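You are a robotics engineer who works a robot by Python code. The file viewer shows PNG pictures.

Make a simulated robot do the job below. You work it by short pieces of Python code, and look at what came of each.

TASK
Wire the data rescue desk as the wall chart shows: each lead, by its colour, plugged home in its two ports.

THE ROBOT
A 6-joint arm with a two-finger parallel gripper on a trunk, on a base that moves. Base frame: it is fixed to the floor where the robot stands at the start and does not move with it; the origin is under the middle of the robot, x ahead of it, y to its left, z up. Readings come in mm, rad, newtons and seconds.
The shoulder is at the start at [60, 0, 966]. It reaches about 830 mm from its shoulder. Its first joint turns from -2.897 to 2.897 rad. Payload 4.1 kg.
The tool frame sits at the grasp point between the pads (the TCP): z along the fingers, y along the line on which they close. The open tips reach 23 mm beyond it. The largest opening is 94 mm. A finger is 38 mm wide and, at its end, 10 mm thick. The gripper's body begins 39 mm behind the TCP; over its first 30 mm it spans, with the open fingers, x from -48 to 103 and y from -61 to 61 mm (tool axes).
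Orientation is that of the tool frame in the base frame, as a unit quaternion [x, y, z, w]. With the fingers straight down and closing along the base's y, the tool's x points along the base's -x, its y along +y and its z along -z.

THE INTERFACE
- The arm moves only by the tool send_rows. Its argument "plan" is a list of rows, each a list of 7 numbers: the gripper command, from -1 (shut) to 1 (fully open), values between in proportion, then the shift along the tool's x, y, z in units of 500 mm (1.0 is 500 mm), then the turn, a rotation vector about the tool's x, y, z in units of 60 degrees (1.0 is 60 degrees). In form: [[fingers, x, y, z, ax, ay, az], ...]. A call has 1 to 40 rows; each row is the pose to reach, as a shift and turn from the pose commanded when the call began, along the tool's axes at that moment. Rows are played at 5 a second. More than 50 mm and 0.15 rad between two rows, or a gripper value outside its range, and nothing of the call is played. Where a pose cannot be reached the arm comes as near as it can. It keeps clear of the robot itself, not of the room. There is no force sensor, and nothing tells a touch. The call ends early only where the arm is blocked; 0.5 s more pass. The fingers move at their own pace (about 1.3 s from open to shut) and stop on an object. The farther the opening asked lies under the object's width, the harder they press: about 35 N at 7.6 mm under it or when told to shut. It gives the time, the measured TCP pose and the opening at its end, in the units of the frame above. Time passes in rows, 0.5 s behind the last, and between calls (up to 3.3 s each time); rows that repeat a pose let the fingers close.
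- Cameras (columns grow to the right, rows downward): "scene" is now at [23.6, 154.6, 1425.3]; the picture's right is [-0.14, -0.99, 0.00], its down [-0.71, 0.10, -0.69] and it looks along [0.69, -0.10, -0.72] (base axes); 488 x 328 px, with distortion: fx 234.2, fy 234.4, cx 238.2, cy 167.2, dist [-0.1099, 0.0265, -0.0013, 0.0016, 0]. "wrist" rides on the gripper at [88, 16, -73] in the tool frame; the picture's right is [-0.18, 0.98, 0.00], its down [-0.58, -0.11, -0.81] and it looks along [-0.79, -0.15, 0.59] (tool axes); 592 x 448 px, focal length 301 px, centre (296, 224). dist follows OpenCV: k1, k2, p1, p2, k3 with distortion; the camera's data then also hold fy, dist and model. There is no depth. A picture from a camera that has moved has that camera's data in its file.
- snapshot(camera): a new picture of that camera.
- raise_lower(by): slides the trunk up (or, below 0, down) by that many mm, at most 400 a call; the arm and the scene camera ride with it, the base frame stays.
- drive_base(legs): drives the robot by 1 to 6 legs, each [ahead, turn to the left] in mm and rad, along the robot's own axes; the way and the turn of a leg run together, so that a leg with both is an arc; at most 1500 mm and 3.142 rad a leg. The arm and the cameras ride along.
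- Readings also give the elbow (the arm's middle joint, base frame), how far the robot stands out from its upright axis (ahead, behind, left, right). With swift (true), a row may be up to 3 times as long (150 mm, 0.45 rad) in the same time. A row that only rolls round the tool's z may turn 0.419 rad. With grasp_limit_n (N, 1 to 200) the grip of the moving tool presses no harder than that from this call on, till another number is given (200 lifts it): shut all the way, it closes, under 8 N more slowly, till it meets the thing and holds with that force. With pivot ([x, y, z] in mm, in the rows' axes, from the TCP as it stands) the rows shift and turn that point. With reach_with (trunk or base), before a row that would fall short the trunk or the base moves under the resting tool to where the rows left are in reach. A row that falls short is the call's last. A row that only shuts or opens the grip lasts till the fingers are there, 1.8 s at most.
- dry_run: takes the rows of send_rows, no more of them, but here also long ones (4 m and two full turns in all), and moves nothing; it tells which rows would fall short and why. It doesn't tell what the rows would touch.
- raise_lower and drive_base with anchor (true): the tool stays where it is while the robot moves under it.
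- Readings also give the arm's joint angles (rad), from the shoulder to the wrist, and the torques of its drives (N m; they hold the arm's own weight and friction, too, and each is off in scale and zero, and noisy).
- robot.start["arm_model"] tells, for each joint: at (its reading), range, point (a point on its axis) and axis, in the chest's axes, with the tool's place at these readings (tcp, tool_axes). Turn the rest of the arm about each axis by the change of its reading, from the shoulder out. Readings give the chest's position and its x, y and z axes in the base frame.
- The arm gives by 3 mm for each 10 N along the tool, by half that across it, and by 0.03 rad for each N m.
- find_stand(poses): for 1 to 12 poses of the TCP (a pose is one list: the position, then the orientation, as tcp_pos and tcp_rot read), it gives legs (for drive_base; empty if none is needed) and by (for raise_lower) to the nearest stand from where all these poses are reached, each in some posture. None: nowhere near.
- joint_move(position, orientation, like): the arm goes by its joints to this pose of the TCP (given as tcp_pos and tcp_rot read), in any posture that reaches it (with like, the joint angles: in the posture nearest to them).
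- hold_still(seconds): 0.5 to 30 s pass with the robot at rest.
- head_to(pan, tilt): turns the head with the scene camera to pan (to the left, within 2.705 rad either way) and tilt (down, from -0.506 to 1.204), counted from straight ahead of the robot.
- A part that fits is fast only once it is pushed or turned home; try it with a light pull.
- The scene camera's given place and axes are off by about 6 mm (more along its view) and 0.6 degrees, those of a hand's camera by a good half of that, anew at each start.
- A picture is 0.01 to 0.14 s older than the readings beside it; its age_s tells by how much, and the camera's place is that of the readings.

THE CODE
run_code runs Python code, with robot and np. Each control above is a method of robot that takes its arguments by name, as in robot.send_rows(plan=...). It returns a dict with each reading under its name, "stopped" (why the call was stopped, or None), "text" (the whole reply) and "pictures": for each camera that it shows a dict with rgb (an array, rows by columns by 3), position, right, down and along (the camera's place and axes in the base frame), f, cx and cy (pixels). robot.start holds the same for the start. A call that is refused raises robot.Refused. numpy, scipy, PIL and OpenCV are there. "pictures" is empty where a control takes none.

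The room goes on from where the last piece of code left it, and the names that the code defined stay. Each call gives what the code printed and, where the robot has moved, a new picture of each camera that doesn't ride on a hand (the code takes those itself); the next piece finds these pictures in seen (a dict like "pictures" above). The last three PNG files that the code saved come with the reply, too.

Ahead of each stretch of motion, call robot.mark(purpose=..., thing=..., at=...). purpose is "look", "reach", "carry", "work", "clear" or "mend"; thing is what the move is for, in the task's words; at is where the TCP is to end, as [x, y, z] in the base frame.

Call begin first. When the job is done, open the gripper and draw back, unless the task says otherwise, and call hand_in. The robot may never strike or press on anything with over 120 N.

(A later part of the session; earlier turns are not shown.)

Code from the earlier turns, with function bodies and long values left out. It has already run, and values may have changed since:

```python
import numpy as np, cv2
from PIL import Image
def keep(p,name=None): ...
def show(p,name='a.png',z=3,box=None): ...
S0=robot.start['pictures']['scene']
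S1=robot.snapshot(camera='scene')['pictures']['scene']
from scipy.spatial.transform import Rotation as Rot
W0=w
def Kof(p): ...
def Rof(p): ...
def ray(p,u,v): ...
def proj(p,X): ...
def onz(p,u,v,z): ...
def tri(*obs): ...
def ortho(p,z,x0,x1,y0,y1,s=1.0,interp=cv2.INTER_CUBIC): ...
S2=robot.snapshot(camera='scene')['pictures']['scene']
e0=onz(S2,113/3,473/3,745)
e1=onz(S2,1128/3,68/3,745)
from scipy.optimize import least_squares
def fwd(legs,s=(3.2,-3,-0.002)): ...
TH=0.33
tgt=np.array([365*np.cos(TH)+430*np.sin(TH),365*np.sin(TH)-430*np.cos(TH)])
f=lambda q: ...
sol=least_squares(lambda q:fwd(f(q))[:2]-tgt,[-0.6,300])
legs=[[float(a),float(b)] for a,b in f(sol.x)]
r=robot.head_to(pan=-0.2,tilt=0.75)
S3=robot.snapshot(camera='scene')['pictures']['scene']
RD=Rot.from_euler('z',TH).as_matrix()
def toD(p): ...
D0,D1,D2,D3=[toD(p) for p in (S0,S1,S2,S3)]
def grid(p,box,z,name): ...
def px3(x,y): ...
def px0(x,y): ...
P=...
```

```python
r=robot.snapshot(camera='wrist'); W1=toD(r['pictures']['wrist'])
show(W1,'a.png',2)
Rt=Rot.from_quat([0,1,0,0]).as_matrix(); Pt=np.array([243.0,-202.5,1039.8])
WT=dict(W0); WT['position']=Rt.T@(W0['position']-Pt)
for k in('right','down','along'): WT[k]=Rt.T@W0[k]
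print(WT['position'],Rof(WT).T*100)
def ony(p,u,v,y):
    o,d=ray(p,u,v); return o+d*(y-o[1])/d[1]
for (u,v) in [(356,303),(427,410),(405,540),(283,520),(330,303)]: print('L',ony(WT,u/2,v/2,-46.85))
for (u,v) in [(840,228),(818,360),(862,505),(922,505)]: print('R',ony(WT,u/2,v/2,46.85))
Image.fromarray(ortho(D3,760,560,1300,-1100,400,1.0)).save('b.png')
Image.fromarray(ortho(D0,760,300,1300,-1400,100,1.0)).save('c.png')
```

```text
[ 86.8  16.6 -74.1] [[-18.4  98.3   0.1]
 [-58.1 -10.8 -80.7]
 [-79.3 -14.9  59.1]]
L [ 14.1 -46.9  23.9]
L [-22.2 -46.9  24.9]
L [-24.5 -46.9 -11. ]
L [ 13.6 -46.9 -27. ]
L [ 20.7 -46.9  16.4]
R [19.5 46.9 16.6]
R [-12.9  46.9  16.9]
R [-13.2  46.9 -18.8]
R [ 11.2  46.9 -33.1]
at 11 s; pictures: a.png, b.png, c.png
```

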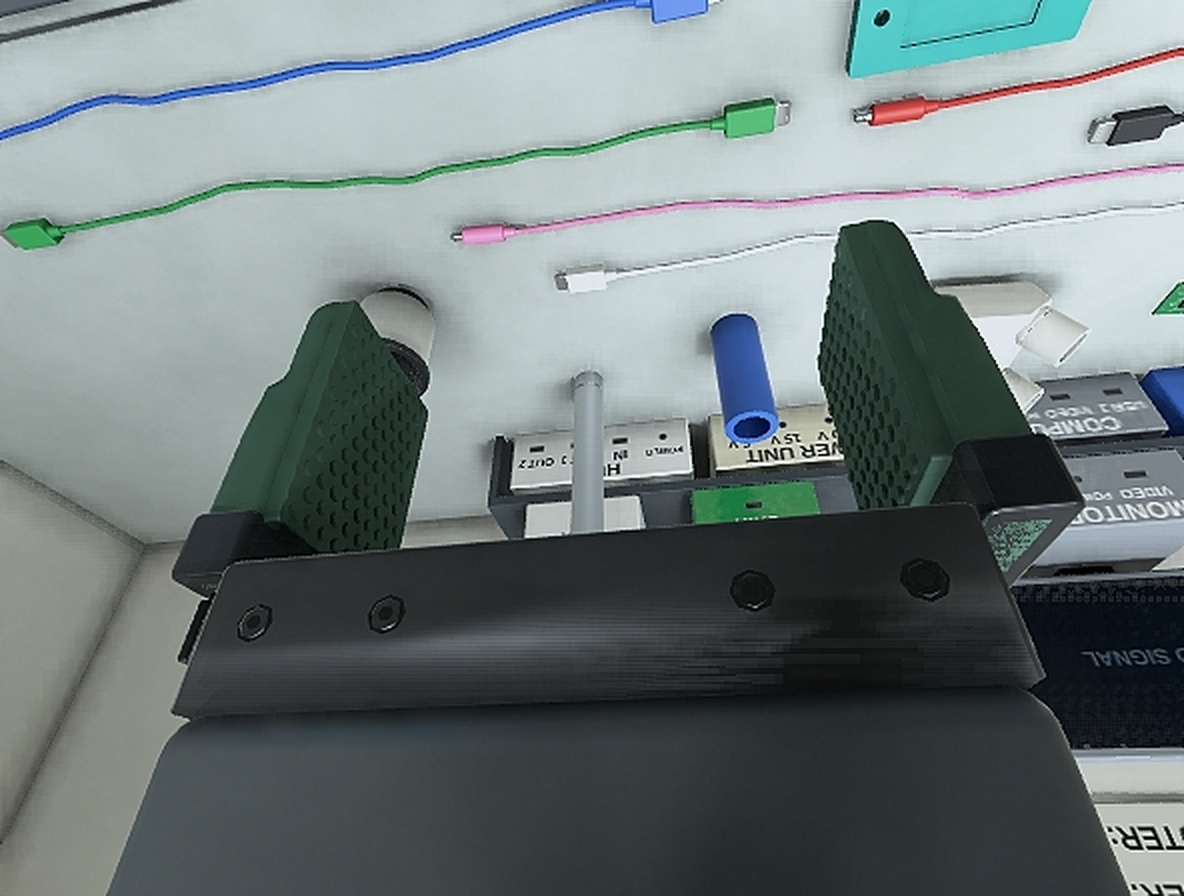

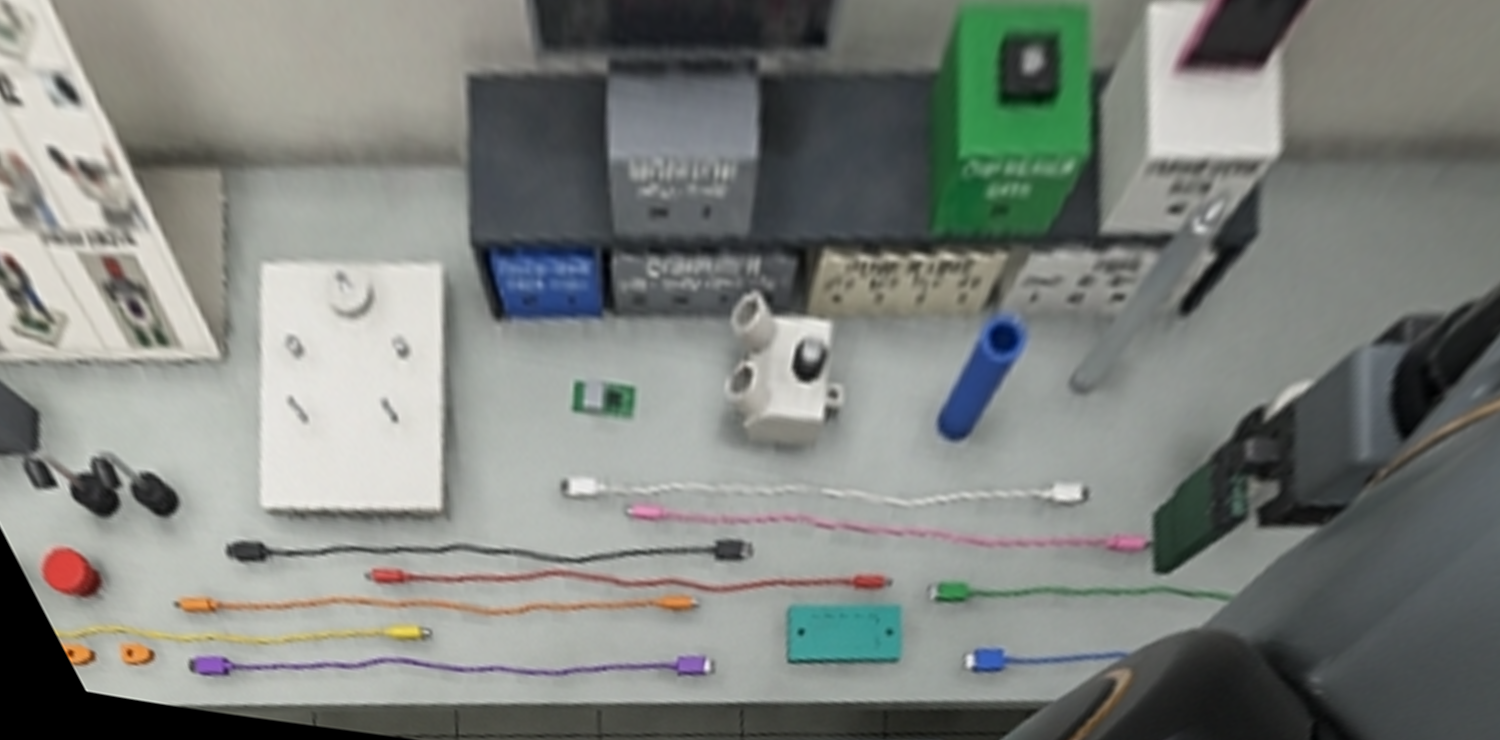

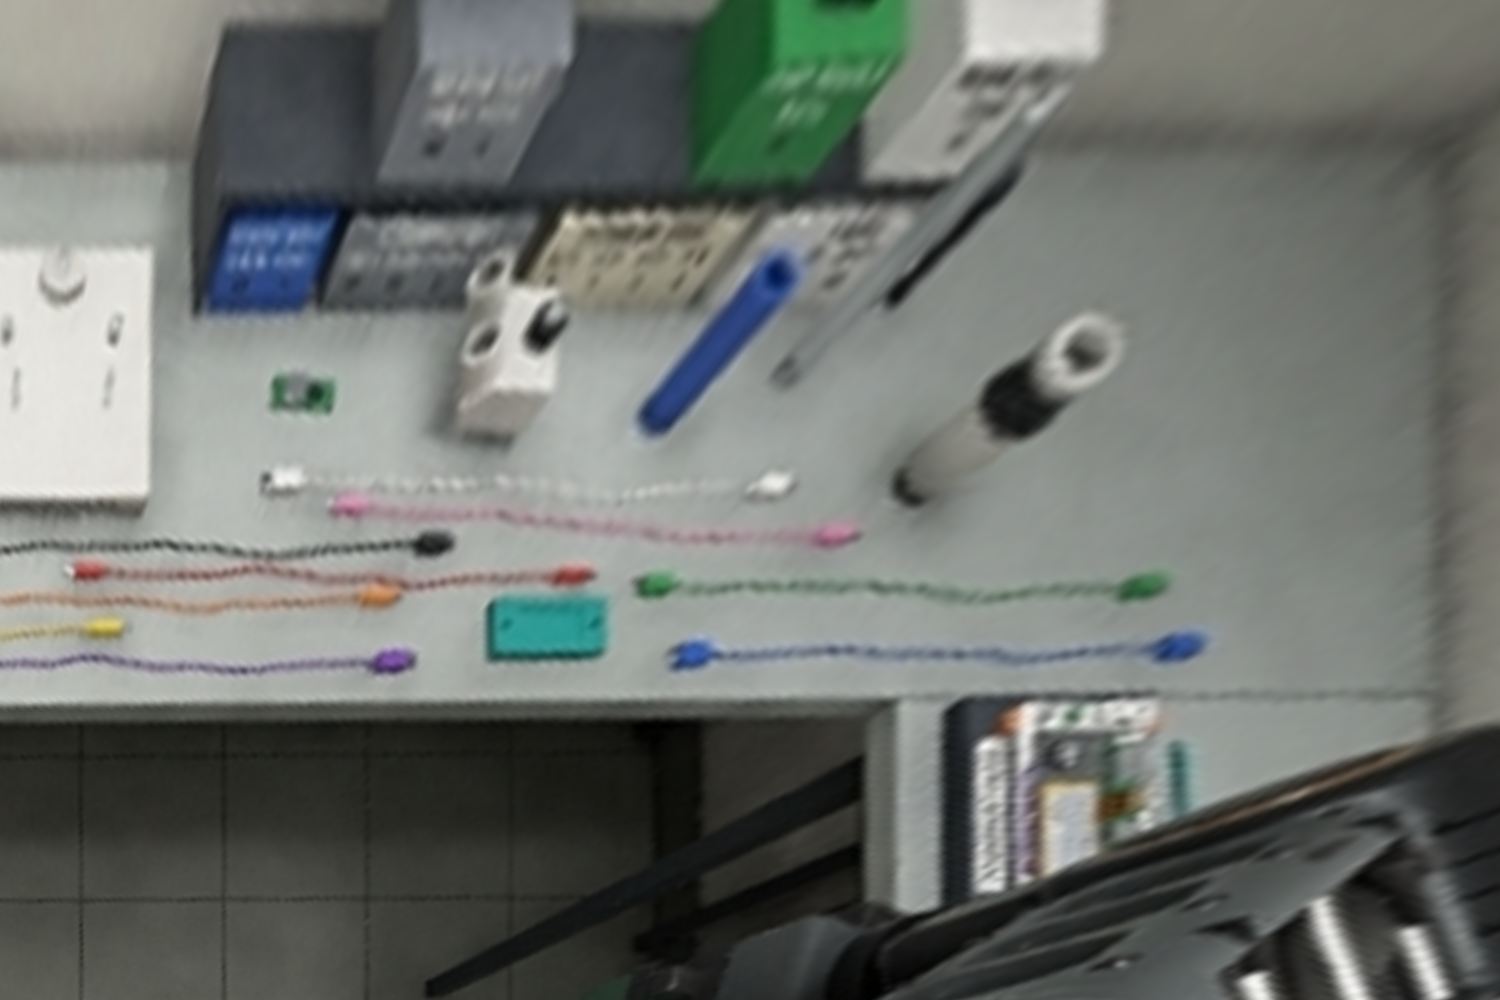

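```python
from PIL import ImageDraw
def wv(p,box,z,name,marks=None):
    """wrist view turned by 180 deg; ticks give original pixel coords"""
    im=Image.fromarray(p['rgb']).crop(box); im=im.resize((int(im.width*z),int(im.height*z)),Image.BICUBIC).rotate(180)
    d=ImageDraw.Draw(im); st=10 if z>=5 else 20
    X=lambda u:(box[2]-u-.5)*z; Y=lambda v:(box[3]-v-.5)*z
    for u in range((box[0]//st+1)*st,box[2],st): d.line([X(u),0,X(u),8],fill=(255,0,0)); d.text((X(u)+2,8),str(u),fill=(255,0,0))
    for v in range((box[1]//st+1)*st,box[3],st): d.line([0,Y(v),8,Y(v)],fill=(255,0,0)); d.text((10,Y(v)-4),str(v),fill=(255,0,0))
    if marks is not None:
        for u,v in marks: d.line([X(u)-5,Y(v),X(u)+5,Y(v)],fill=(255,0,255)); d.line([X(u),Y(v)-5,X(u),Y(v)+5],fill=(255,0,255))
    im.save(name)
wv(W1,(230,140,430,280),7,'a.png')
wv(W1,(440,120,592,270),7,'b.png')
Image.fromarray(ortho(W1,766,620,860,-800,-260,2.8)).save('c.png')
```

```text
at 11 s; pictures: a.png, b.png, c.png
```

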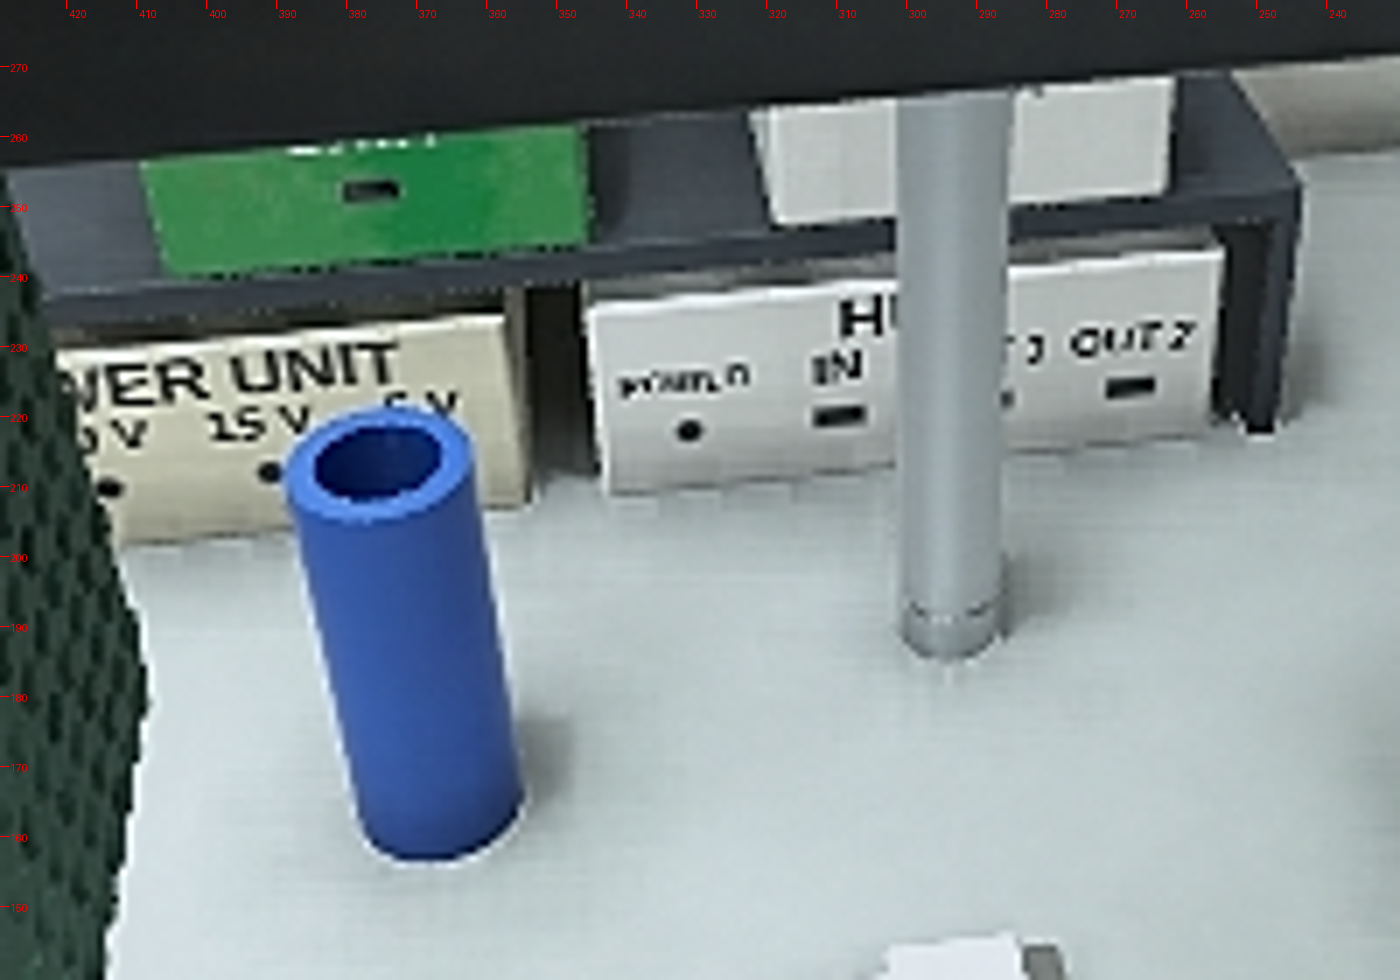

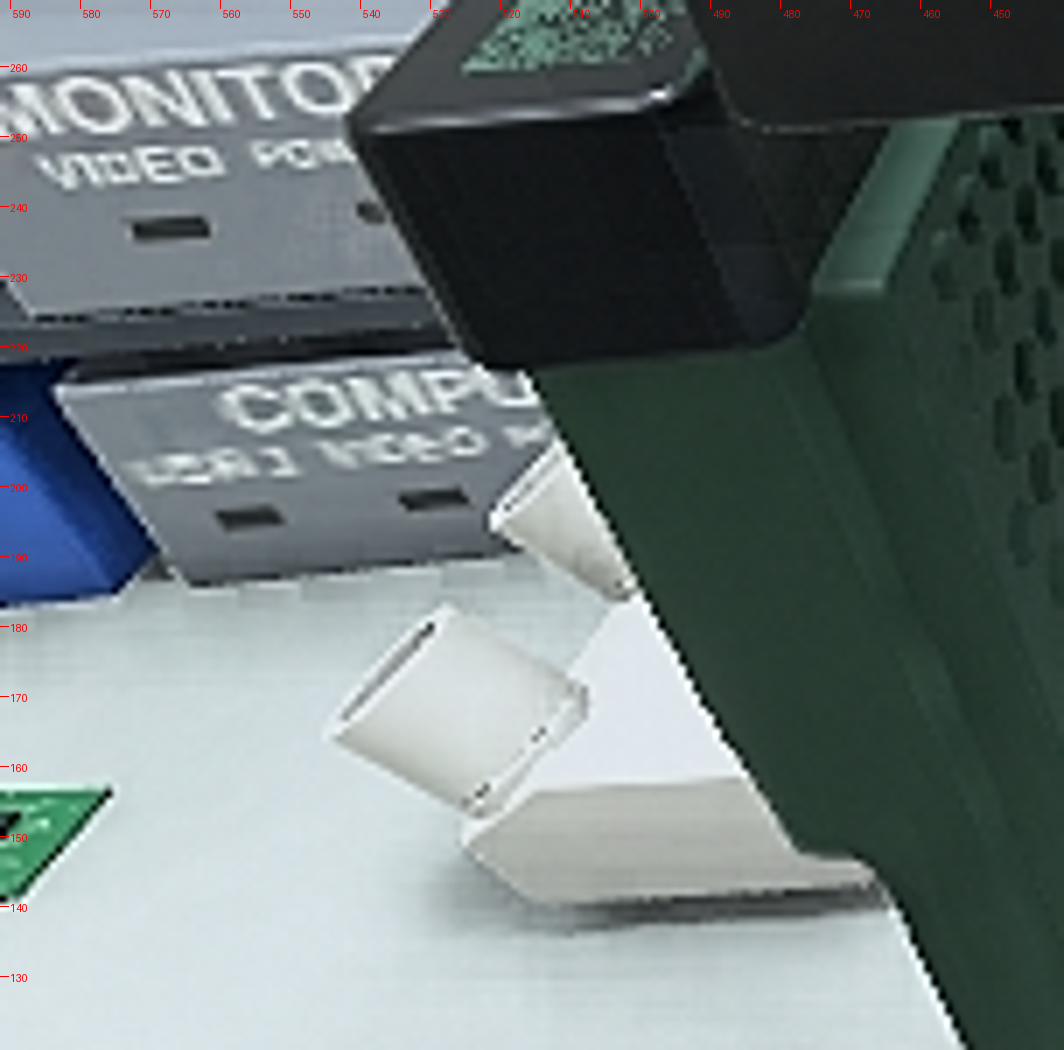

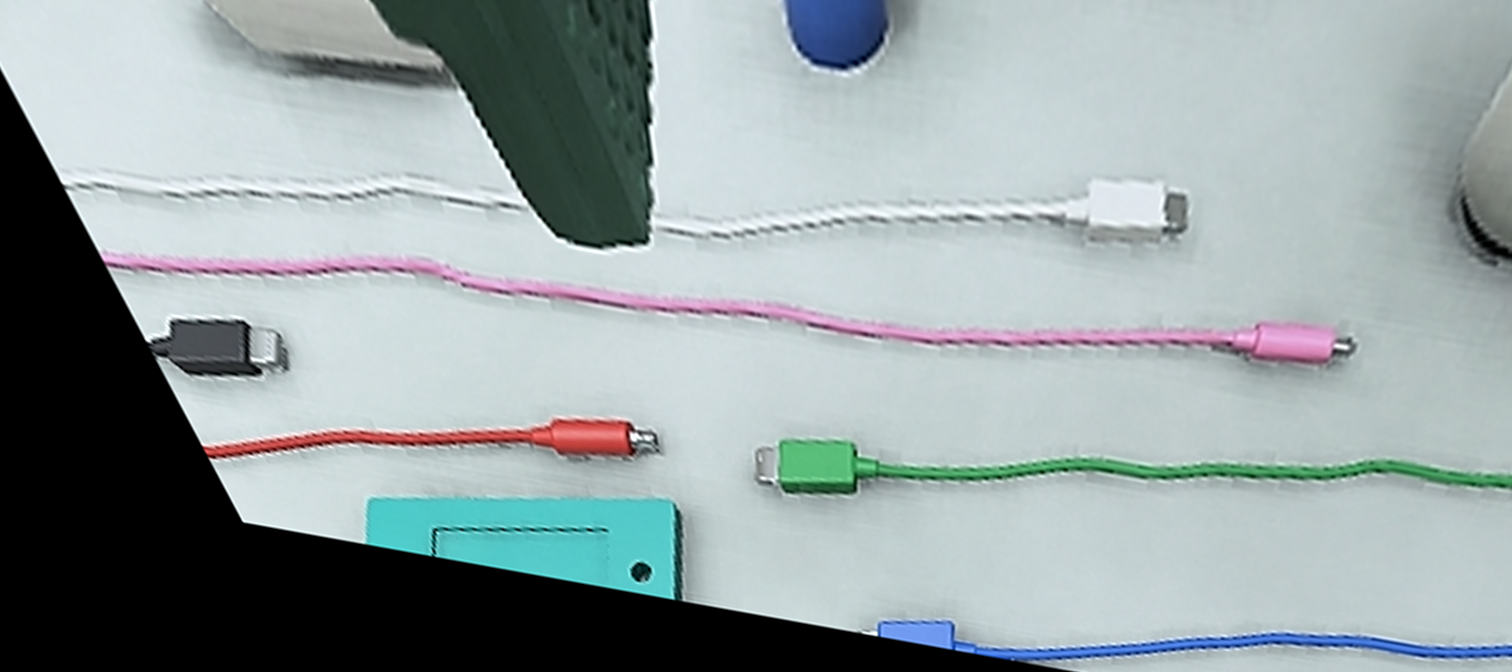

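```python
def pose(r):
    R=RD.T@Rot.from_quat(r['tcp_rot']).as_matrix(); P=RD.T@np.array(r['tcp_pos'],float); return P,R
r=robot.snapshot(camera='scene'); print(r['text'])
P,R=pose(r) if 'tcp_pos' in r else (RD.T@np.array([773.0,-394.6,1040.1]),RD.T@Rot.from_quat([-0.167,0.986,0,-0.001]).as_matrix())
print(P,R)
def wire(p,P,R,boxes,box,z,name):
    im=Image.fromarray(p['rgb']).crop(box); im=im.resize((int(im.width*z),int(im.height*z)),Image.BICUBIC); d=ImageDraw.Draw(im)
    for (lo,hi,col) in boxes:
        C=np.array([[ (lo,hi)[i][0],(lo,hi)[j][1],(lo,hi)[k][2]] for i in(0,1) for j in(0,1) for k in(0,1)],float)
        uv=(proj(p,C@R.T+P)+.5-np.array(box[:2]))*z
        for a in range(8):
            for b in(1,2,4):
                if not a&b: d.line([*uv[a],*uv[a|b]],fill=col)
    im.save(name)
wire(D3,P,R,[((-19,47,-25),(19,57,23),(255,255,0)),((-48,-61,-69),(48,61,-39),(255,0,0))],(335,140,425,240),10,'a.png')
P0=np.array([243.0,-202.5,1039.8])
wire(S0,P0,Rt,[((-19,47,-25),(19,57,23),(255,255,0)),((-48,-61,-69),(48,61,-39),(255,0,0))],(345,130,435,230),10,'b.png')
wire(W0,P0,Rt,[((-19,46.85,-25),(19,56.85,23),(255,255,0)),((-19,-56.85,-25),(19,-46.85,23),(255,255,0))],(70,90,560,370),3,'c.png')
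```

```text
taken
[ 603.4 -623.8 1040.1] [[-1. -0. -0.]
 [-0.  1.  0.]
 [ 0.  0. -1.]]
at 11 s; pictures: a.png, b.png, c.png
```

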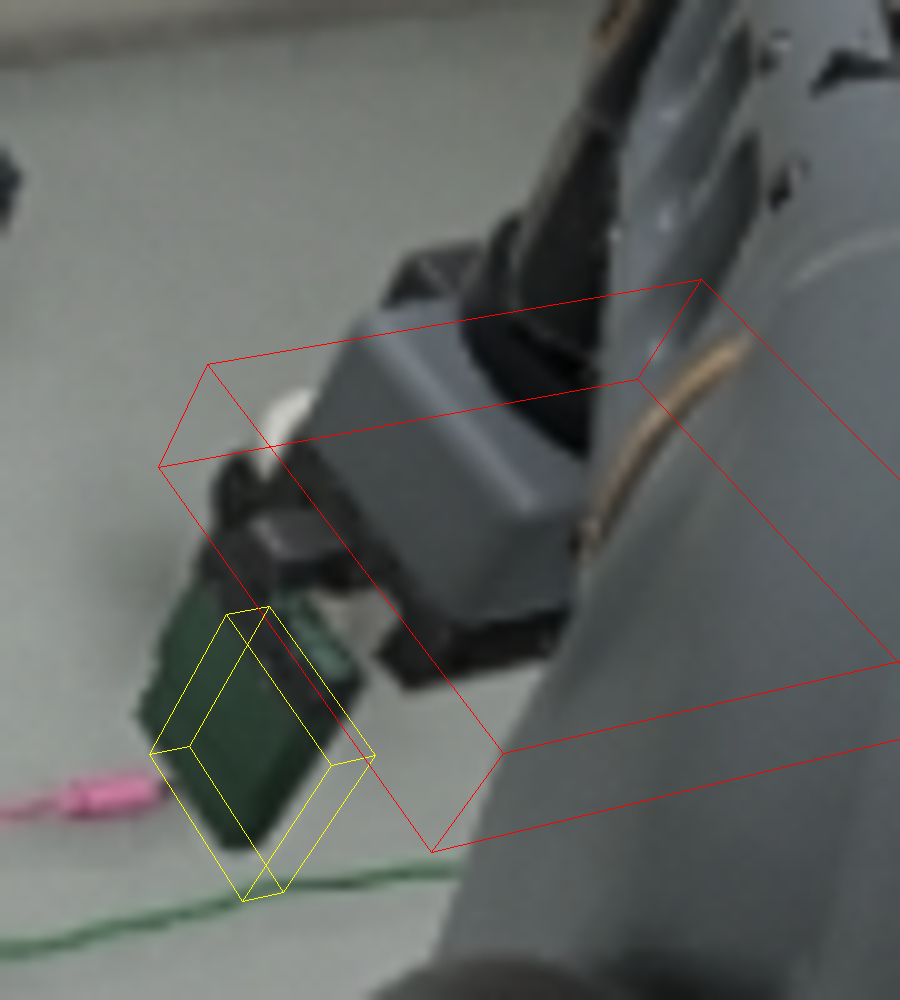

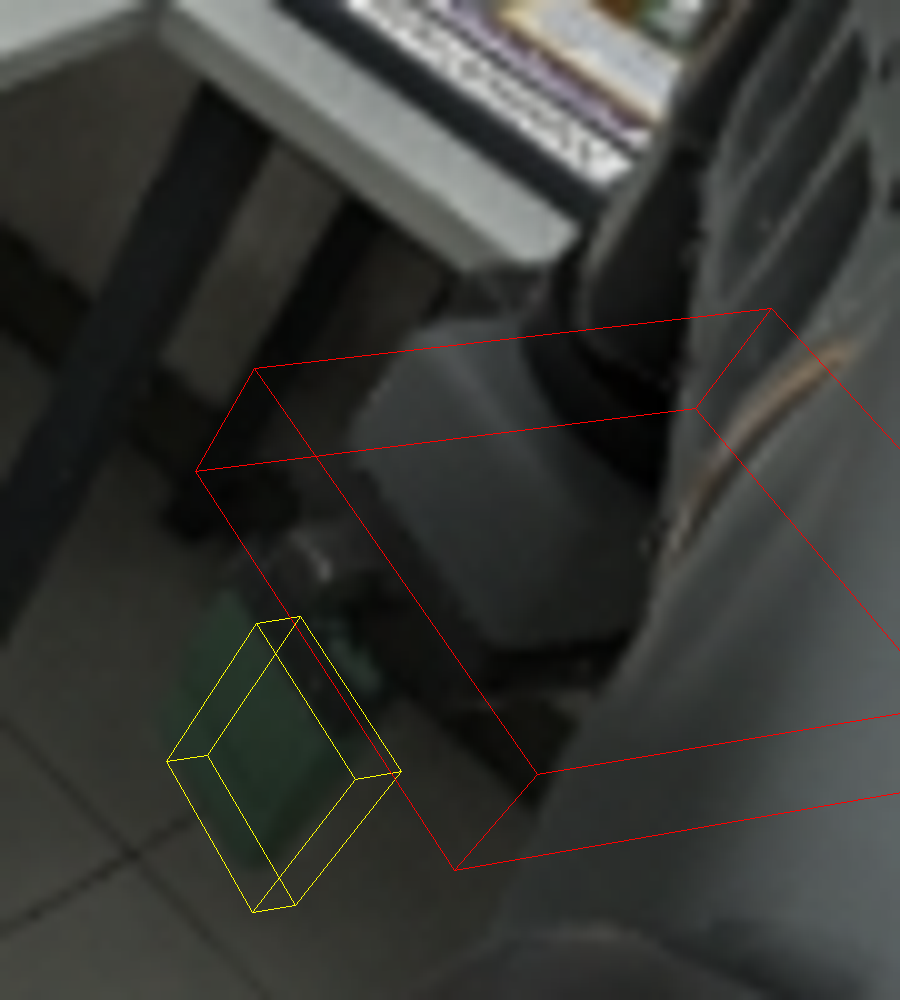

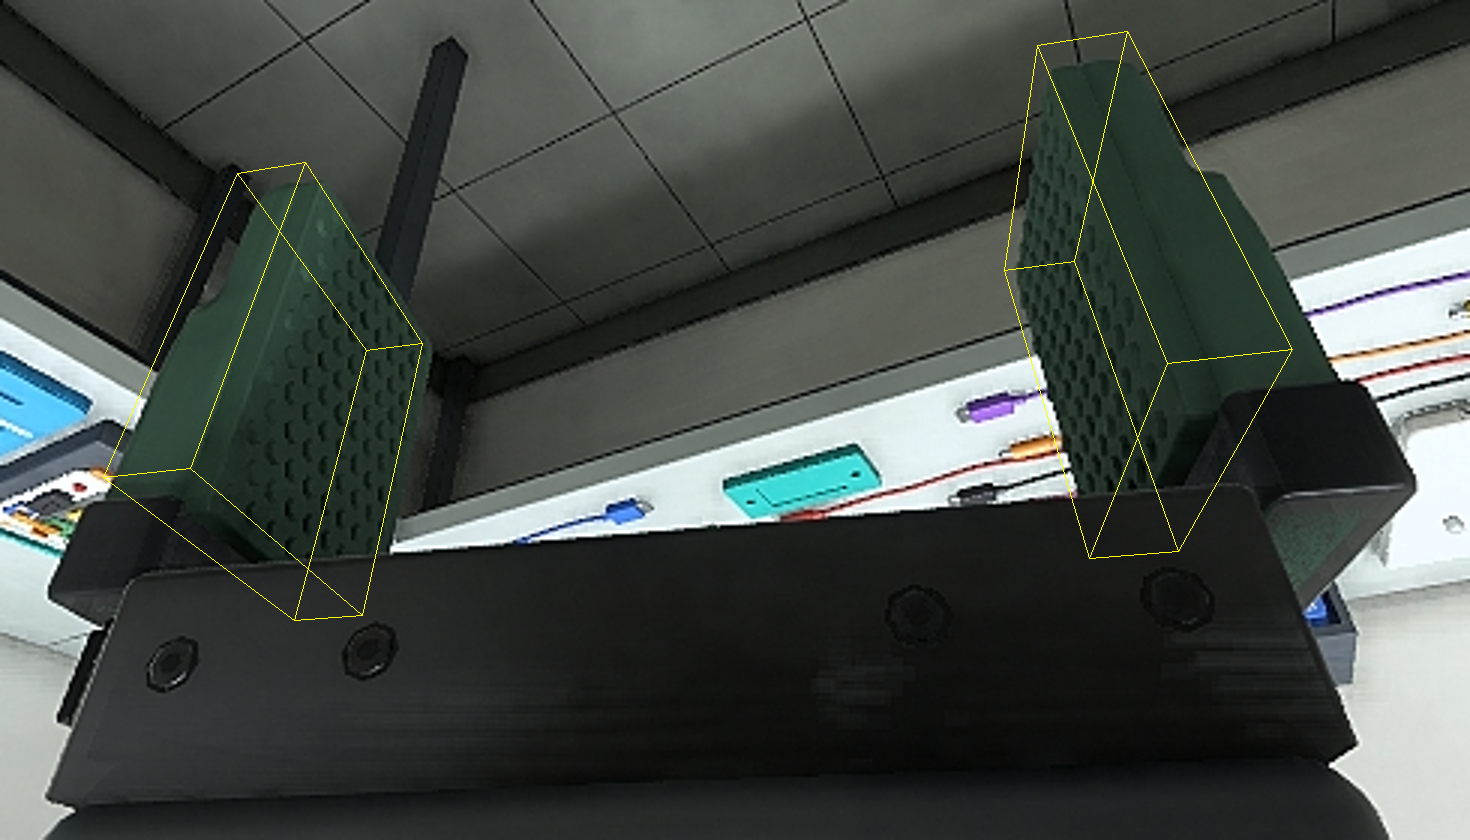

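```python
def sym(p,a,b):
    def f(q):
        return np.r_[proj(p,[q[0],-q[1],q[2]])[0]-a,proj(p,[q[0],q[1],q[2]])[0]-b]
    s=least_squares(f,[30,40,-40]); return s.x,s.fun
h=lambda x,y:np.array([x/2-.25,y/2-.25])
print('rail low',sym(WT,h(227,563),h(975,503)))
print('rail up',sym(WT,h(170,713),h(1044,677)))
print('screws',sym(WT,h(254,621),h(925,578)),sym(WT,h(386,613),h(751,589)))
print('holder',sym(WT,h(195,515),h(1046,436)),sym(WT,h(172,578),h(1084,500)))
print('tip near inner',sym(WT,h(356,303),h(840,228)))
print('tip far inner',sym(WT,h(427,410),h(818,360)))
print('step',sym(WT,h(272,385),h(955,297)),sym(WT,h(287,378),h(935,292)))
# scene camera in tool frame
ST=dict(D3); ST['position']=R.T@(D3['position']-P)
for k in('right','down','along'): ST[k]=R.T@D3[k]
g=lambda x,y:(335+x/10-.5+1.2,140+y/10-.5+3.0)
for nm,xy,y in [('fing tip near',(235,852),56),('fing tip far',(137,712),56),('rail near bot',(410,688),41),('box top near',(530,510),38),('box top far',(365,320),38),('box bot near',(450,625),38),('box bot far',(300,430),38),('bump',(400,260),15),('bump',(385,300),15),('far dark',(220,470),50),('far dark',(235,455),50)]:
    print(nm,ony(ST,*g(*xy),y))
```

```text
rail low (array([ 17.3,  50.3, -36.3]), array([ 0.1,  1.6, -0.1, -1.4]))
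rail up (array([ 18.2,  49.3, -56.9]), array([ 0.1,  1.6, -0.1, -1.2]))
screws (array([ 18.7,  41.4, -45.9]), array([ 0.1,  1.4, -0.1, -1.2])) (array([ 19.3,  22.5, -46.1]), array([ 0. ,  0.6, -0. , -0.5]))
holder (array([ 12.2,  64.9, -24.2]), array([ 0.2,  2.2, -0.2, -1.8])) (array([ 10.8,  65.9, -34.1]), array([ 0. ,  0.2, -0. , -0.1]))
tip near inner (array([ 8.9, 51.6, 31.2]), array([ 0. ,  0.1, -0. , -0.1]))
tip far inner (array([-31. ,  52.2,  33.4]), array([-0. , -0.3,  0. ,  0.3]))
step (array([ 6.8, 66.4, 10.4]), array([ 0.2,  1.3, -0.1, -1.1])) (array([ 6.5, 63.8, 12.4]), array([ 0.1,  0.8, -0.1, -0.7]))
fing tip near [16.7 56.  19.3]
fing tip far [-21.5  56.   21.9]
rail near bot [ 18.8  41.  -35. ]
box top near [ 17.2  38.  -84.1]
box top far [-32.9  38.  -83.1]
box bot near [ 16.5  38.  -50.6]
box bot far [-34.1  38.  -50.8]
bump [-50.7  15.  -78.1]
bump [-49.4  15.  -68.2]
far dark [-37.   50.  -38.5]
far dark [-35.4  50.  -44.7]
at 11 s; pictures: none, as the robot has not moved
```

```python
import time
from scipy.spatial.transform import Slerp
def Rtool(yaw=0,tilt=0,roll=0):
    """desk frame. yaw 0: fingers lean towards the rack (+a), camera on the robot's side. degrees"""
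    return Rot.from_euler('z',yaw,degrees=True).as_matrix()@Rot.from_euler('x',roll,degrees=True).as_matrix()@Rot.from_euler('y',-tilt,degrees=True).as_matrix()@np.diag([-1.,1,-1])
def ytr(R):
    e=Rot.from_matrix(R@np.diag([-1.,1,-1])).as_euler('ZXY',degrees=True); return np.array([e[0],-e[2],e[1]])
# nominal hand-eye as the robot reports it
CP=np.array(WT['position']); CR=Rof(WT)
class St: pass
st=St(); st.P=P.copy(); st.R=R.copy(); st.g=1.0; st.r=None
def gv(mm): return float(np.clip(mm/94*2-1,-1,1))
def path(wps,v=220,vend=40,acc=450,blend=40,w=0.62):
    """wps: list of (P,R,grip). returns list of (P,R,g) rows at 5 Hz"""
    Ps=[st.P]+[np.array(x[0],float) for x in wps]; Rs=[st.R]+[x[1] for x in wps]; gs=[st.g]+[x[2] for x in wps]
    L=[max(np.linalg.norm(Ps[i+1]-Ps[i]),Rot.from_matrix(Rs[i].T@Rs[i+1]).magnitude()*v/w,1e-3) for i in range(len(wps))]
    S=np.r_[0,np.cumsum(L)]; n=max(int(S[-1]),20); s=np.linspace(0,S[-1],n+1)
    Q=np.array([Rot.from_matrix(x).as_quat() for x in Rs])
    for i in range(1,len(Q)):
        if Q[i]@Q[i-1]<0: Q[i]*=-1
    qq=Slerp(S,Rot.from_quat(Q))(np.clip(s,0,S[-1])).as_quat()
    for i in range(1,len(qq)):
        if qq[i]@qq[i-1]<0: qq[i]*=-1
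    X=np.c_[np.stack([np.interp(s,S,np.array(Ps)[:,k]) for k in range(3)],1),qq]
    Y=X.copy()
    for i in range(1,len(wps)):
        b=min(blend,L[i-1]*.5,L[i]*.5); m=np.abs(s-S[i])<b
        if m.sum()<2: continue
        at=lambda t:np.array([np.interp(t,s,X[:,k]) for k in range(7)])
        A,B,C=at(S[i]-b),at(S[i]),at(S[i]+b); t=((s[m]-S[i]+b)/(2*b))[:,None]
        Y[m]=(1-t)**2*A+2*t*(1-t)*B+t*t*C
    vv=np.minimum(v,np.minimum(np.sqrt(min(40,v)**2+2*acc*s),np.sqrt(min(vend,v)**2+2*acc*.6*(S[-1]-s))))
    T=np.r_[0,np.cumsum(np.diff(s)/(.5*(vv[1:]+vv[:-1])))]; N=max(1,int(np.ceil(T[-1]/.2)))
    out=[]
    for k in range(1,N+1):
        sk=np.interp(T[-1]*k/N,T,s); y=np.array([np.interp(sk,s,Y[:,j]) for j in range(7)])
        i=min(np.searchsorted(S,sk-1e-6)-1,len(wps)-1); i=max(i,0)
        out.append((y[:3],Rot.from_quat(y[3:]).as_matrix(),gs[i+1]))
    return out
def rel(rows,P0=None,R0=None):
    P0=st.P if P0 is None else P0; R0=st.R if R0 is None else R0
    return [[float(g),*map(float,R0.T@(P-P0)/500),*map(float,Rot.from_matrix(R0.T@R_).as_rotvec()/np.radians(60))] for P,R_,g in rows]
def dry(rows):
    if len(rows)>40: rows=[rows[int(round(i))] for i in np.linspace(0,len(rows)-1,40)]
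    return robot.dry_run(plan=rel(rows))['text']
print(ytr(st.R))
for nm,p_,R_ in [('rod',(945,-870,905),Rtool(-40,20)),('rod hi',(945,-870,945),Rtool(-40,20)),('tube',(885,-945,842),Rtool(-48,25)),('tube hi',(885,-945,950),Rtool(-48,25)),('head',(800,-935,800),Rtool(-54,8)),('head hi',(800,-935,930),Rtool(-54,8)),('out2',(950,-740,805),Rtool(0,20)),('dock',(957,-692,883),Rtool(0,8)),('bk',(957,-132,801),Rtool(0,10)),('purple',(635,-310,787),Rtool(-90,20))]:
    print(nm,dry([(np.array(p_,float),R_,1)]))
```

```text
[ 0.3 -0.1  0. ]
rod every row is in reach
rod hi every row is in reach
tube every row is in reach
tube hi every row is in reach
head every row is in reach
head hi every row is in reach
out2 every row is in reach
dock every row is in reach
bk every row is in reach
purple would fall short: row 1 (row 1: joint 3 at its end (1 is at the shoulder); short by 265.0 mm and 1.065 rad; another posture of the arm reaches the last pose; with reach_with the robot looks for a place from which the rows are in reach)
at 11 s; pictures: scene
```

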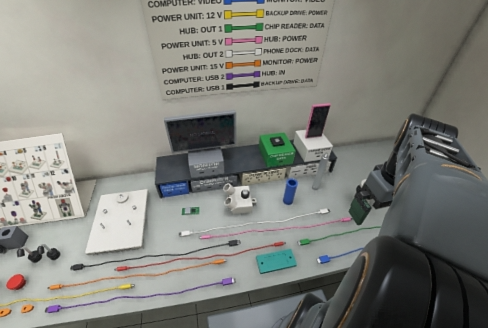

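```python
def wpx(x,y,box=(230,140,430,280),z=7): return (box[2]-x/z-.5,box[3]-y/z-.5)
print('rod bot',tri((W1,*wpx(952,632)),px3(1157,612),px0(1018,538)),onz(W1,*wpx(952,632),760))
print('tube top',tri((W1,*wpx(378,462)),px3(995,576),px0(921,477)))
print('tube bot',onz(W1,*wpx(440,810),760))
PICS=[]
def snap(tag=''):
    p=toD(robot.snapshot(camera='wrist')['pictures']['wrist']); p['tag']=tag; p['r']={k:v for k,v in (st.r or {}).items() if k!='pictures'}
    p['R']=Rof(p)@CR.T; p['P']=p['position']-p['R']@CP
    PICS.append(p); return p
def send(rows,sync=True,check=True,**kw):
    if check:
        t=dry(rows)
        if 'every row is in reach' not in t: raise RuntimeError(t)
    for i in range(0,len(rows),40):
        ch=rows[i:i+40]; r=robot.send_rows(plan=rel(ch),**kw); st.r=r
        st.P,st.R,st.g=ch[-1][0].copy(),ch[-1][1].copy(),ch[-1][2]
        if r['stopped']: print('STOPPED',r['stopped'],r['text']); break
    Pm,Rm=pose(r); st.Pm,st.Rm=Pm,Rm
    print('t',r['time'],'rows',len(rows),'meas',Pm,'err',Pm-st.P,'ytr',ytr(Rm),'rot err',np.degrees(Rot.from_matrix(Rm@st.R.T).as_rotvec()),'open',r['opening'])
    return r
def mark(purpose,thing,P): robot.mark(purpose=purpose,thing=thing,at=[float(x) for x in RD@np.array(P,float)])
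ROD=np.array([918,-678.,903])
Rr=Rtool(0,20)
mark('reach','microscope rod that blocks the hub ports',ROD)
r=send(path([(ROD-Rr[:,2]*70,Rr,gv(60))]))
print(r['text'])
p=snap('rod pre'); wv(p,(0,0,592,448),2.2,'a.png',proj(p,[[918,-678,923],[918,-678,903]]))
print(p['P'],ytr(p['R']))
```

```text
rod bot (array([ 916.2, -683. ,  757.2]), [14.15, 4.46, 9.75]) [ 892.7 -680.9  760. ]
tube top (array([ 881.2, -557.1,  852.1]), [10.13, 2.38, 7.82])
tube bot [ 855.9 -558.   760. ]
t 13.3 rows 10 meas [ 895.5 -677.8  968.9] err [1.4 0.2 0.1] ytr [ 0.1 20.2 -0.2] rot err [-0.2 -0.2  0.1] open 60.2
time: 13.3
tcp_pos: [1066.8, -351.1, 968.9]
tcp_rot: [-0.163, 0.971, 0.027, 0.173]
opening: 60.2
joint angles: [0.559, 0.426, 0.0, 1.552, 0.234, 0.873, -0.675]
joint torques: [0.05, -15.66, -0.43, -8.15, 0.24, -0.41, 0.06]
elbow: [691.1, -298.0, 1236.1]
joints allow a turn about the tool's z of: [3.665, -2.269]
trunk travel left (down, up): [-396.0, 194.0]
robot x, y, heading: [478.6, -280.9, 0.338]
stands out: [562.0, 255.0, 275.0, 312.0]
chest position: [477.9, -282.5, 965.9]
chest axes: [[0.9438, 0.3306, 0.0002], [-0.3306, 0.9438, -0.0001], [-0.0002, 0.0, 1.0]]
head pan, tilt: [-0.202, 0.752]
[ 896.6 -678.   967.9] [ 0.  20.1 -0.2]
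at 13 s; pictures: scene, a.png
```

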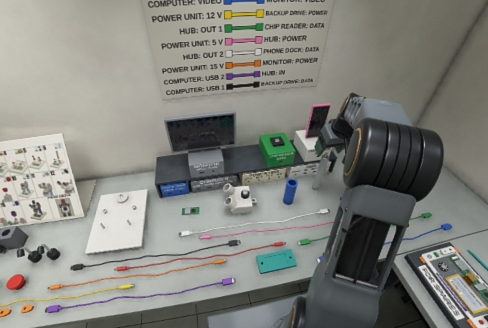

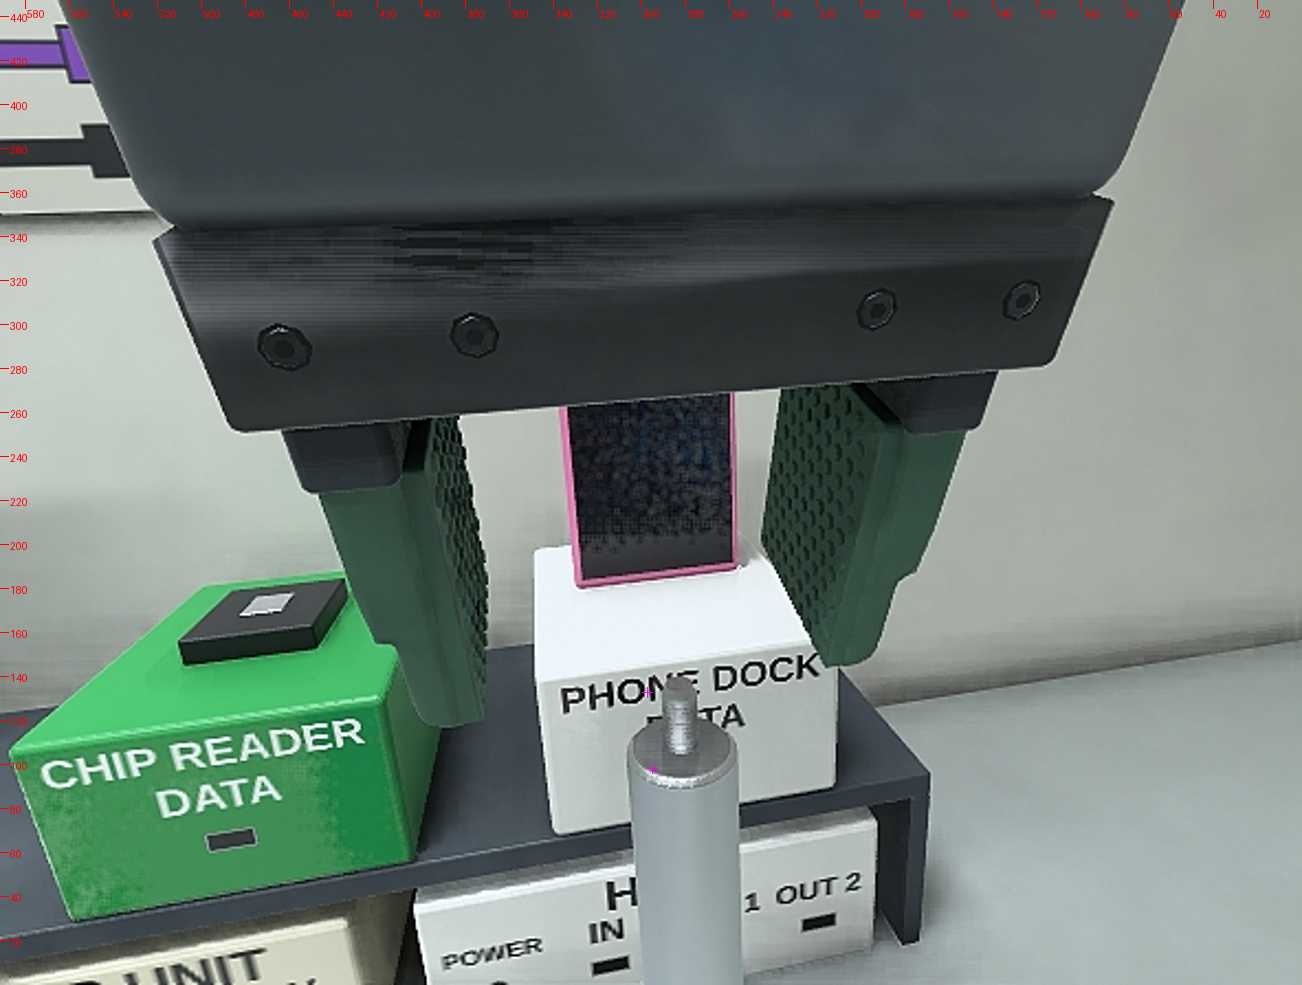

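```python
Q0=PICS[0]
def f22(x,y,z=2.2): return (592-x/z-.5,448-y/z-.5)
pairs={'chip port':((371,191),(231,840)),'IN':((839,416),(610,966)),'OUT2':((1130,387),(818,922)),'rack FR top':((1301,186),(929,772)),'dock BL':((778,224),(556,834)),'dock BR':((1168,194),(834,787)),'chip BL':((165,278),(75,920)),'chip BR':((588,243),(414,860)),'rack FR bot':((1273,432),(919,942))}
for k,(a,b) in pairs.items(): print(k,*tri((W1,*wpx(*a)),(Q0,*f22(*b))))
o,d=ray(Q0,*f22(682,752))
for D in (135,147,160): print(D,o+d*D)
for z in (740,745,750,755): print(z,onz(W1,*wpx(952,632),z),onz(W1,*wpx(440,810),z))
print(Q0['position'],W1['position'])
```

```text
chip port [ 981.3 -551.2  848.9] [2.09, 2.09]
IN [ 988.6 -665.8  757.3] [0.78, 0.78]
OUT2 [ 990.9 -751.8  754.5] [0.36, 0.36]
rack FR top [ 991.5 -797.5  817.8] [1.69, 1.69]
dock BL [ 992.2 -651.4  820.4] [1.2, 1.2]
dock BR [ 997.9 -761.   814.2] [0.38, 0.38]
chip BL [ 985.5 -497.8  826.2] [1.34, 1.34]
chip BR [ 989.4 -601.8  822.2] [1.41, 1.41]
rack FR bot [ 987.9 -796.2  734.8] [0.91, 0.91]
135 [ 894.4 -680.8  924.7]
147 [ 903.7 -682.5  917.3]
160 [ 913.8 -684.4  909.4]
740 [ 913.9 -685.   740. ] [ 875.  -555.1  740. ]
745 [ 908.6 -684.   745. ] [ 870.2 -555.8  745. ]
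750 [ 903.3 -683.   750. ] [ 865.4 -556.5  750. ]
755 [ 898.  -681.9  755. ] [ 860.6 -557.3  755. ]
[ 789.6 -661.3 1007.6] [ 518.2 -609.1 1113.9]
at 13 s; pictures: none, as the robot has not moved
```

```python
DW0=toD(W0)
OB={}
def add(k,p,u,v,s=0.6): OB.setdefault(k,[]).append((p,u,v,s))
for k,(a,b) in P.items() if isinstance(P,dict) else []: pass
PP={'rack FL bot':((78,686),(168,724)),'rack FL top':((38,588),(160,618)),'rack BL top':((47,402),(73,500)),'rack FR bot':((1268,505),(1070,465)),'rack FR top':((1308,402),(1094,362)),
'mon base FR top':((515,428),(528,407)),'mon base FL bot':((287,548),(352,548)),'mon TL':((100,140),(188,183)),'mon TR':((600,88),(568,115)),
'chip FL top':((822,383),(757,362)),'chip FR top':((1018,357),(890,330)),'dock FL top':((1100,342),(948,312)),'dock FR top':((1280,320),(1076,285)),
'tube top':((995,576),(921,477)),'rod bot':((1157,612),(1018,538)),'eye1':((540,608),(570,572)),'eye2':((548,708),(610,625)),'knob':((666,648),(681,578)),'head FR top':((716,742),(742,640)),
'chip':((285,776),(385,747)),'whiteR':((1218,778),(1104,628)),
'bk data':((138,652),(220,678)),'bk pow':((217,640),(287,655)),'mon vid':((361,508),(410,503)),'mon pow':((443,497),(474,489)),'chip port':((916,432),(821,400)),'dock data':((1176,393),(1006,355)),
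'c1':((338,620),(382,630)),'c2':((416,611),(445,610)),'c3':((492,599),(503,590)),'p1':((690,570),(651,550)),'p2':((763,560),(707,545)),'p3':((834,550),(760,528)),'p4':((904,540),(812,512))}
for k,(a,b) in PP.items(): add(k,*px3(*a)); add(k,*px0(*b))
for k,(a,b) in pairs.items(): add(k,W1,*wpx(*a),0.5); add(k,Q0,*f22(*b),1.0)
add('IN',*px3(1087,511)); add('hub pow',*px3(1021,521)); add('hub pow',W1,*wpx(689,431)); add('p2',W1,*wpx(109,488)); add('p3',W1,*wpx(270,472))
add('tube top',W1,*wpx(378,462)); add('rod bot',W1,*wpx(952,632),1)
wb=lambda x,y:wpx(x,y,(440,120,592,270))
add('mon vid',W1,*wb(171,228)); add('mon pow',W1,*wb(371,211)); add('c1',W1,*wb(250,518)); add('c2',W1,*wb(433,499))
add('chip FL top',Q0,*f22(14,752),1.5); add('chip FR top',Q0,*f22(385,700),4); add('dock FL top',Q0,*f22(541,676),1.5)
s3=lambda x,y:(x/3-1/3,y/3-1/3); h2=lambda x,y:(x/2-.25,y/2-.25)
plg={'whiteR':{'W1':(588,279)},'pinkR':{'D0':(987,345),'D3':(1039,658),'W1':(483,234)},'greenL':{'D0':(924,389),'D3':(914,725),'W1':(750,117),'D2':(950,59)},
'redR':{'D0':(877,400),'D3':(837,732),'W1':(896,112),'D2':(898,70)},'blackR':{'D0':(790,414),'D3':(702,727),'W1':(1143,124),'W0':(792,510),'D2':(797,84)},
'greenR':{'D0':(1128,320),'W1':(32,235)},'purpleR':{'D0':(809,471),'D3':(682,843),'W0':(802,451),'D2':(817,149)},'blueL':{'D0':(970,408),'D3':(973,777),'W0':(556,521),'D2':(1001,81)},
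'yellowR':{'D0':(603,525),'D3':(375,859),'W0':(1143,381),'D2':(596,209)},'redL':{'D0':(577,501),'D3':(366,805),'W0':(1153,411),'D2':(565,184)},'leg':{'D0':(992,643),'W0':(440,207),'D2':(993,353)}}
for k,dd in plg.items():
    for c,xy in dd.items():
        p_={'W1':W1,'W0':DW0,'D0':D0,'D2':D2,'D3':D3}[c]; add(k,p_,*(h2(*xy) if c[0]=='W' else s3(*xy)),0.6)
def fix(p,e):
    q=dict(p); R_=Rof(p); q['position']=p['position']+R_@e[:3]; R2=R_@Rot.from_rotvec(e[3:6]).as_matrix()
    q['right'],q['down'],q['along']=R2.T; return q
keys=list(OB); X0=np.array([tri(*[o[:3] for o in OB[k]])[0] for k in keys])
cams=[D0,D2,D3,DW0,W1,Q0]; ci={id(c):i for i,c in enumerate(cams)}
flat=[k for k in plg if k!='leg']
def res(x):
    es,ew=x[:6],x[6:12]; ec=x[12:12+6*len(cams)].reshape(-1,6); X=x[12+6*len(cams):].reshape(-1,3)
    C=[fix(c,(es if 'dist' in c else ew)+ec[i]) for i,c in enumerate(cams)]; out=[]
    for j,k in enumerate(keys):
        for p_,u,v,s_ in OB[k]: out+=list((proj(C[ci[id(p_)]],X[j])[0]-[u,v])/s_)
    z=np.array([X[keys.index(k),2] for k in flat]); out+=list((z-z.mean())/1.5); out.append(X[keys.index('leg'),2]/5)
    out+=list(es/[4,4,8,.008,.008,.008])+list(ew/[2.5,2.5,4,.0045,.0045,.0045])+list((ec/[1.2,1.2,1.2,.002,.002,.002]).ravel())
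    return np.array(out)
sol=least_squares(res,np.r_[np.zeros(12+6*len(cams)),X0.ravel()],x_scale='jac',loss='soft_l1')
ES,EW=sol.x[:6],sol.x[6:12]; XB=dict(zip(keys,sol.x[12+6*len(cams):].reshape(-1,3)))
print(sol.cost,len(sol.fun),ES[:3],np.degrees(ES[3:]),EW[:3],np.degrees(EW[3:]))
for k in keys: print(k,XB[k])
```

```text
17.16421469244075 335 [-2.6  1.1 -2.1] [-0.4  0.3  0.3] [-0.8  0.  -0.5] [-0.7 -0.  -0.2]
rack FL bot [980.7 -96.9 752.1]
rack FL top [972.9 -97.3 835. ]
rack BL top [1119.   -94.1  835.4]
rack FR bot [ 982.9 -793.6  748.4]
rack FR top [ 984.2 -793.8  829.9]
mon base FR top [ 975.9 -340.   899.3]
mon base FL bot [ 974.7 -221.4  839.9]
mon TL [1045.8 -168.6 1041. ]
mon TR [1042.9 -397.1 1040.1]
chip FL top [ 985.  -500.6  892.5]
chip FR top [ 983.9 -604.9  892.6]
dock FL top [ 987.2 -653.2  892.4]
dock FR top [ 984.2 -757.5  893.6]
tube top [ 876.2 -558.2  849.4]
rod bot [ 913.3 -685.9  751.8]
eye1 [ 931.9 -343.1  813.8]
eye2 [ 868.1 -335.8  814.8]
knob [ 893.9 -399.2  814. ]
head FR top [ 847.3 -414.2  793.8]
chip [ 900.7 -203.7  751.1]
whiteR [ 798.3 -664.4  757.7]
bk data [ 980.2 -133.2  773.2]
bk pow [ 976.1 -175.7  778.3]
mon vid [ 981.  -261.8  854.6]
mon pow [ 979.9 -303.2  855.2]
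chip port [ 980.  -553.4  854.4]
dock data [ 977.7 -701.5  857. ]
c1 [ 982.  -240.1  771.8]
c2 [ 980.  -282.5  773.3]
c3 [ 974.5 -322.1  781. ]
p1 [ 976.7 -431.3  778.1]
p2 [ 980.6 -474.5  771.9]
p3 [ 979.7 -515.5  772.6]
p4 [ 976.4 -554.9  775.3]
IN [ 980.7 -666.7  771.9]
OUT2 [ 983.1 -749.5  769.6]
dock BL [ 982.5 -652.4  833.3]
dock BR [ 985.9 -756.6  829.7]
chip BL [ 985.3 -500.1  830.8]
chip BR [ 984.7 -604.1  831.1]
hub pow [ 977.6 -625.5  774.1]
pinkR [ 748.6 -727.8  757.8]
greenL [ 701.5 -551.7  757.1]
redR [ 713.  -469.7  757.1]
blackR [ 744.  -328.8  758.5]
greenR [  696.5 -1031.9   757.7]
purpleR [ 629.3 -289.5  757.6]
blueL [ 632.9 -587.4  757.6]
yellowR [664.5  -3.3 758.3]
redL [720.8  11.9 757.7]
leg [ 555.8 -854.1   -0.3]
at 13 s; pictures: none, as the robot has not moved
```

```python
q=fix(Q0,EW); o,d=ray(q,*f22(682,752))
for D in (147,155,160): print(D,o+d*D)
print('lens',tri((fix(D0,ES),*px0(1308,442)),(fix(toD(seen['scene']),ES),0,0))[0] if False else '')
lb=onz(fix(D0,ES),*px0(1268,570)[1:],750); print('lens base',lb)
o,d=ray(fix(D0,ES),*px0(1308,442)[1:]); print('lens top',o+d*(lb[0]-o[0])/d[0])
ROD=np.array([911,-684.,893])
r=send(path([(ROD,Rr,gv(60))],v=150))
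p=snap('rod at'); wv(p,(0,0,592,448),2.2,'a.png',proj(fix(p,EW),[ROD]))
```

```text
147 [ 904.1 -683.7  918.8]
155 [ 910.3 -684.9  914. ]
160 [ 914.2 -685.6  911. ]
lens 
lens base [ 814.1 -825.3  750. ]
lens top [ 814.1 -825.1  846.1]
t 14.5 rows 4 meas [ 913.6 -683.3  892.3] err [ 2.6  0.7 -0.7] ytr [ 0.1 20.2 -0.1] rot err [-0.1 -0.2  0.1] open 60.2
at 15 s; pictures: scene, a.png
```

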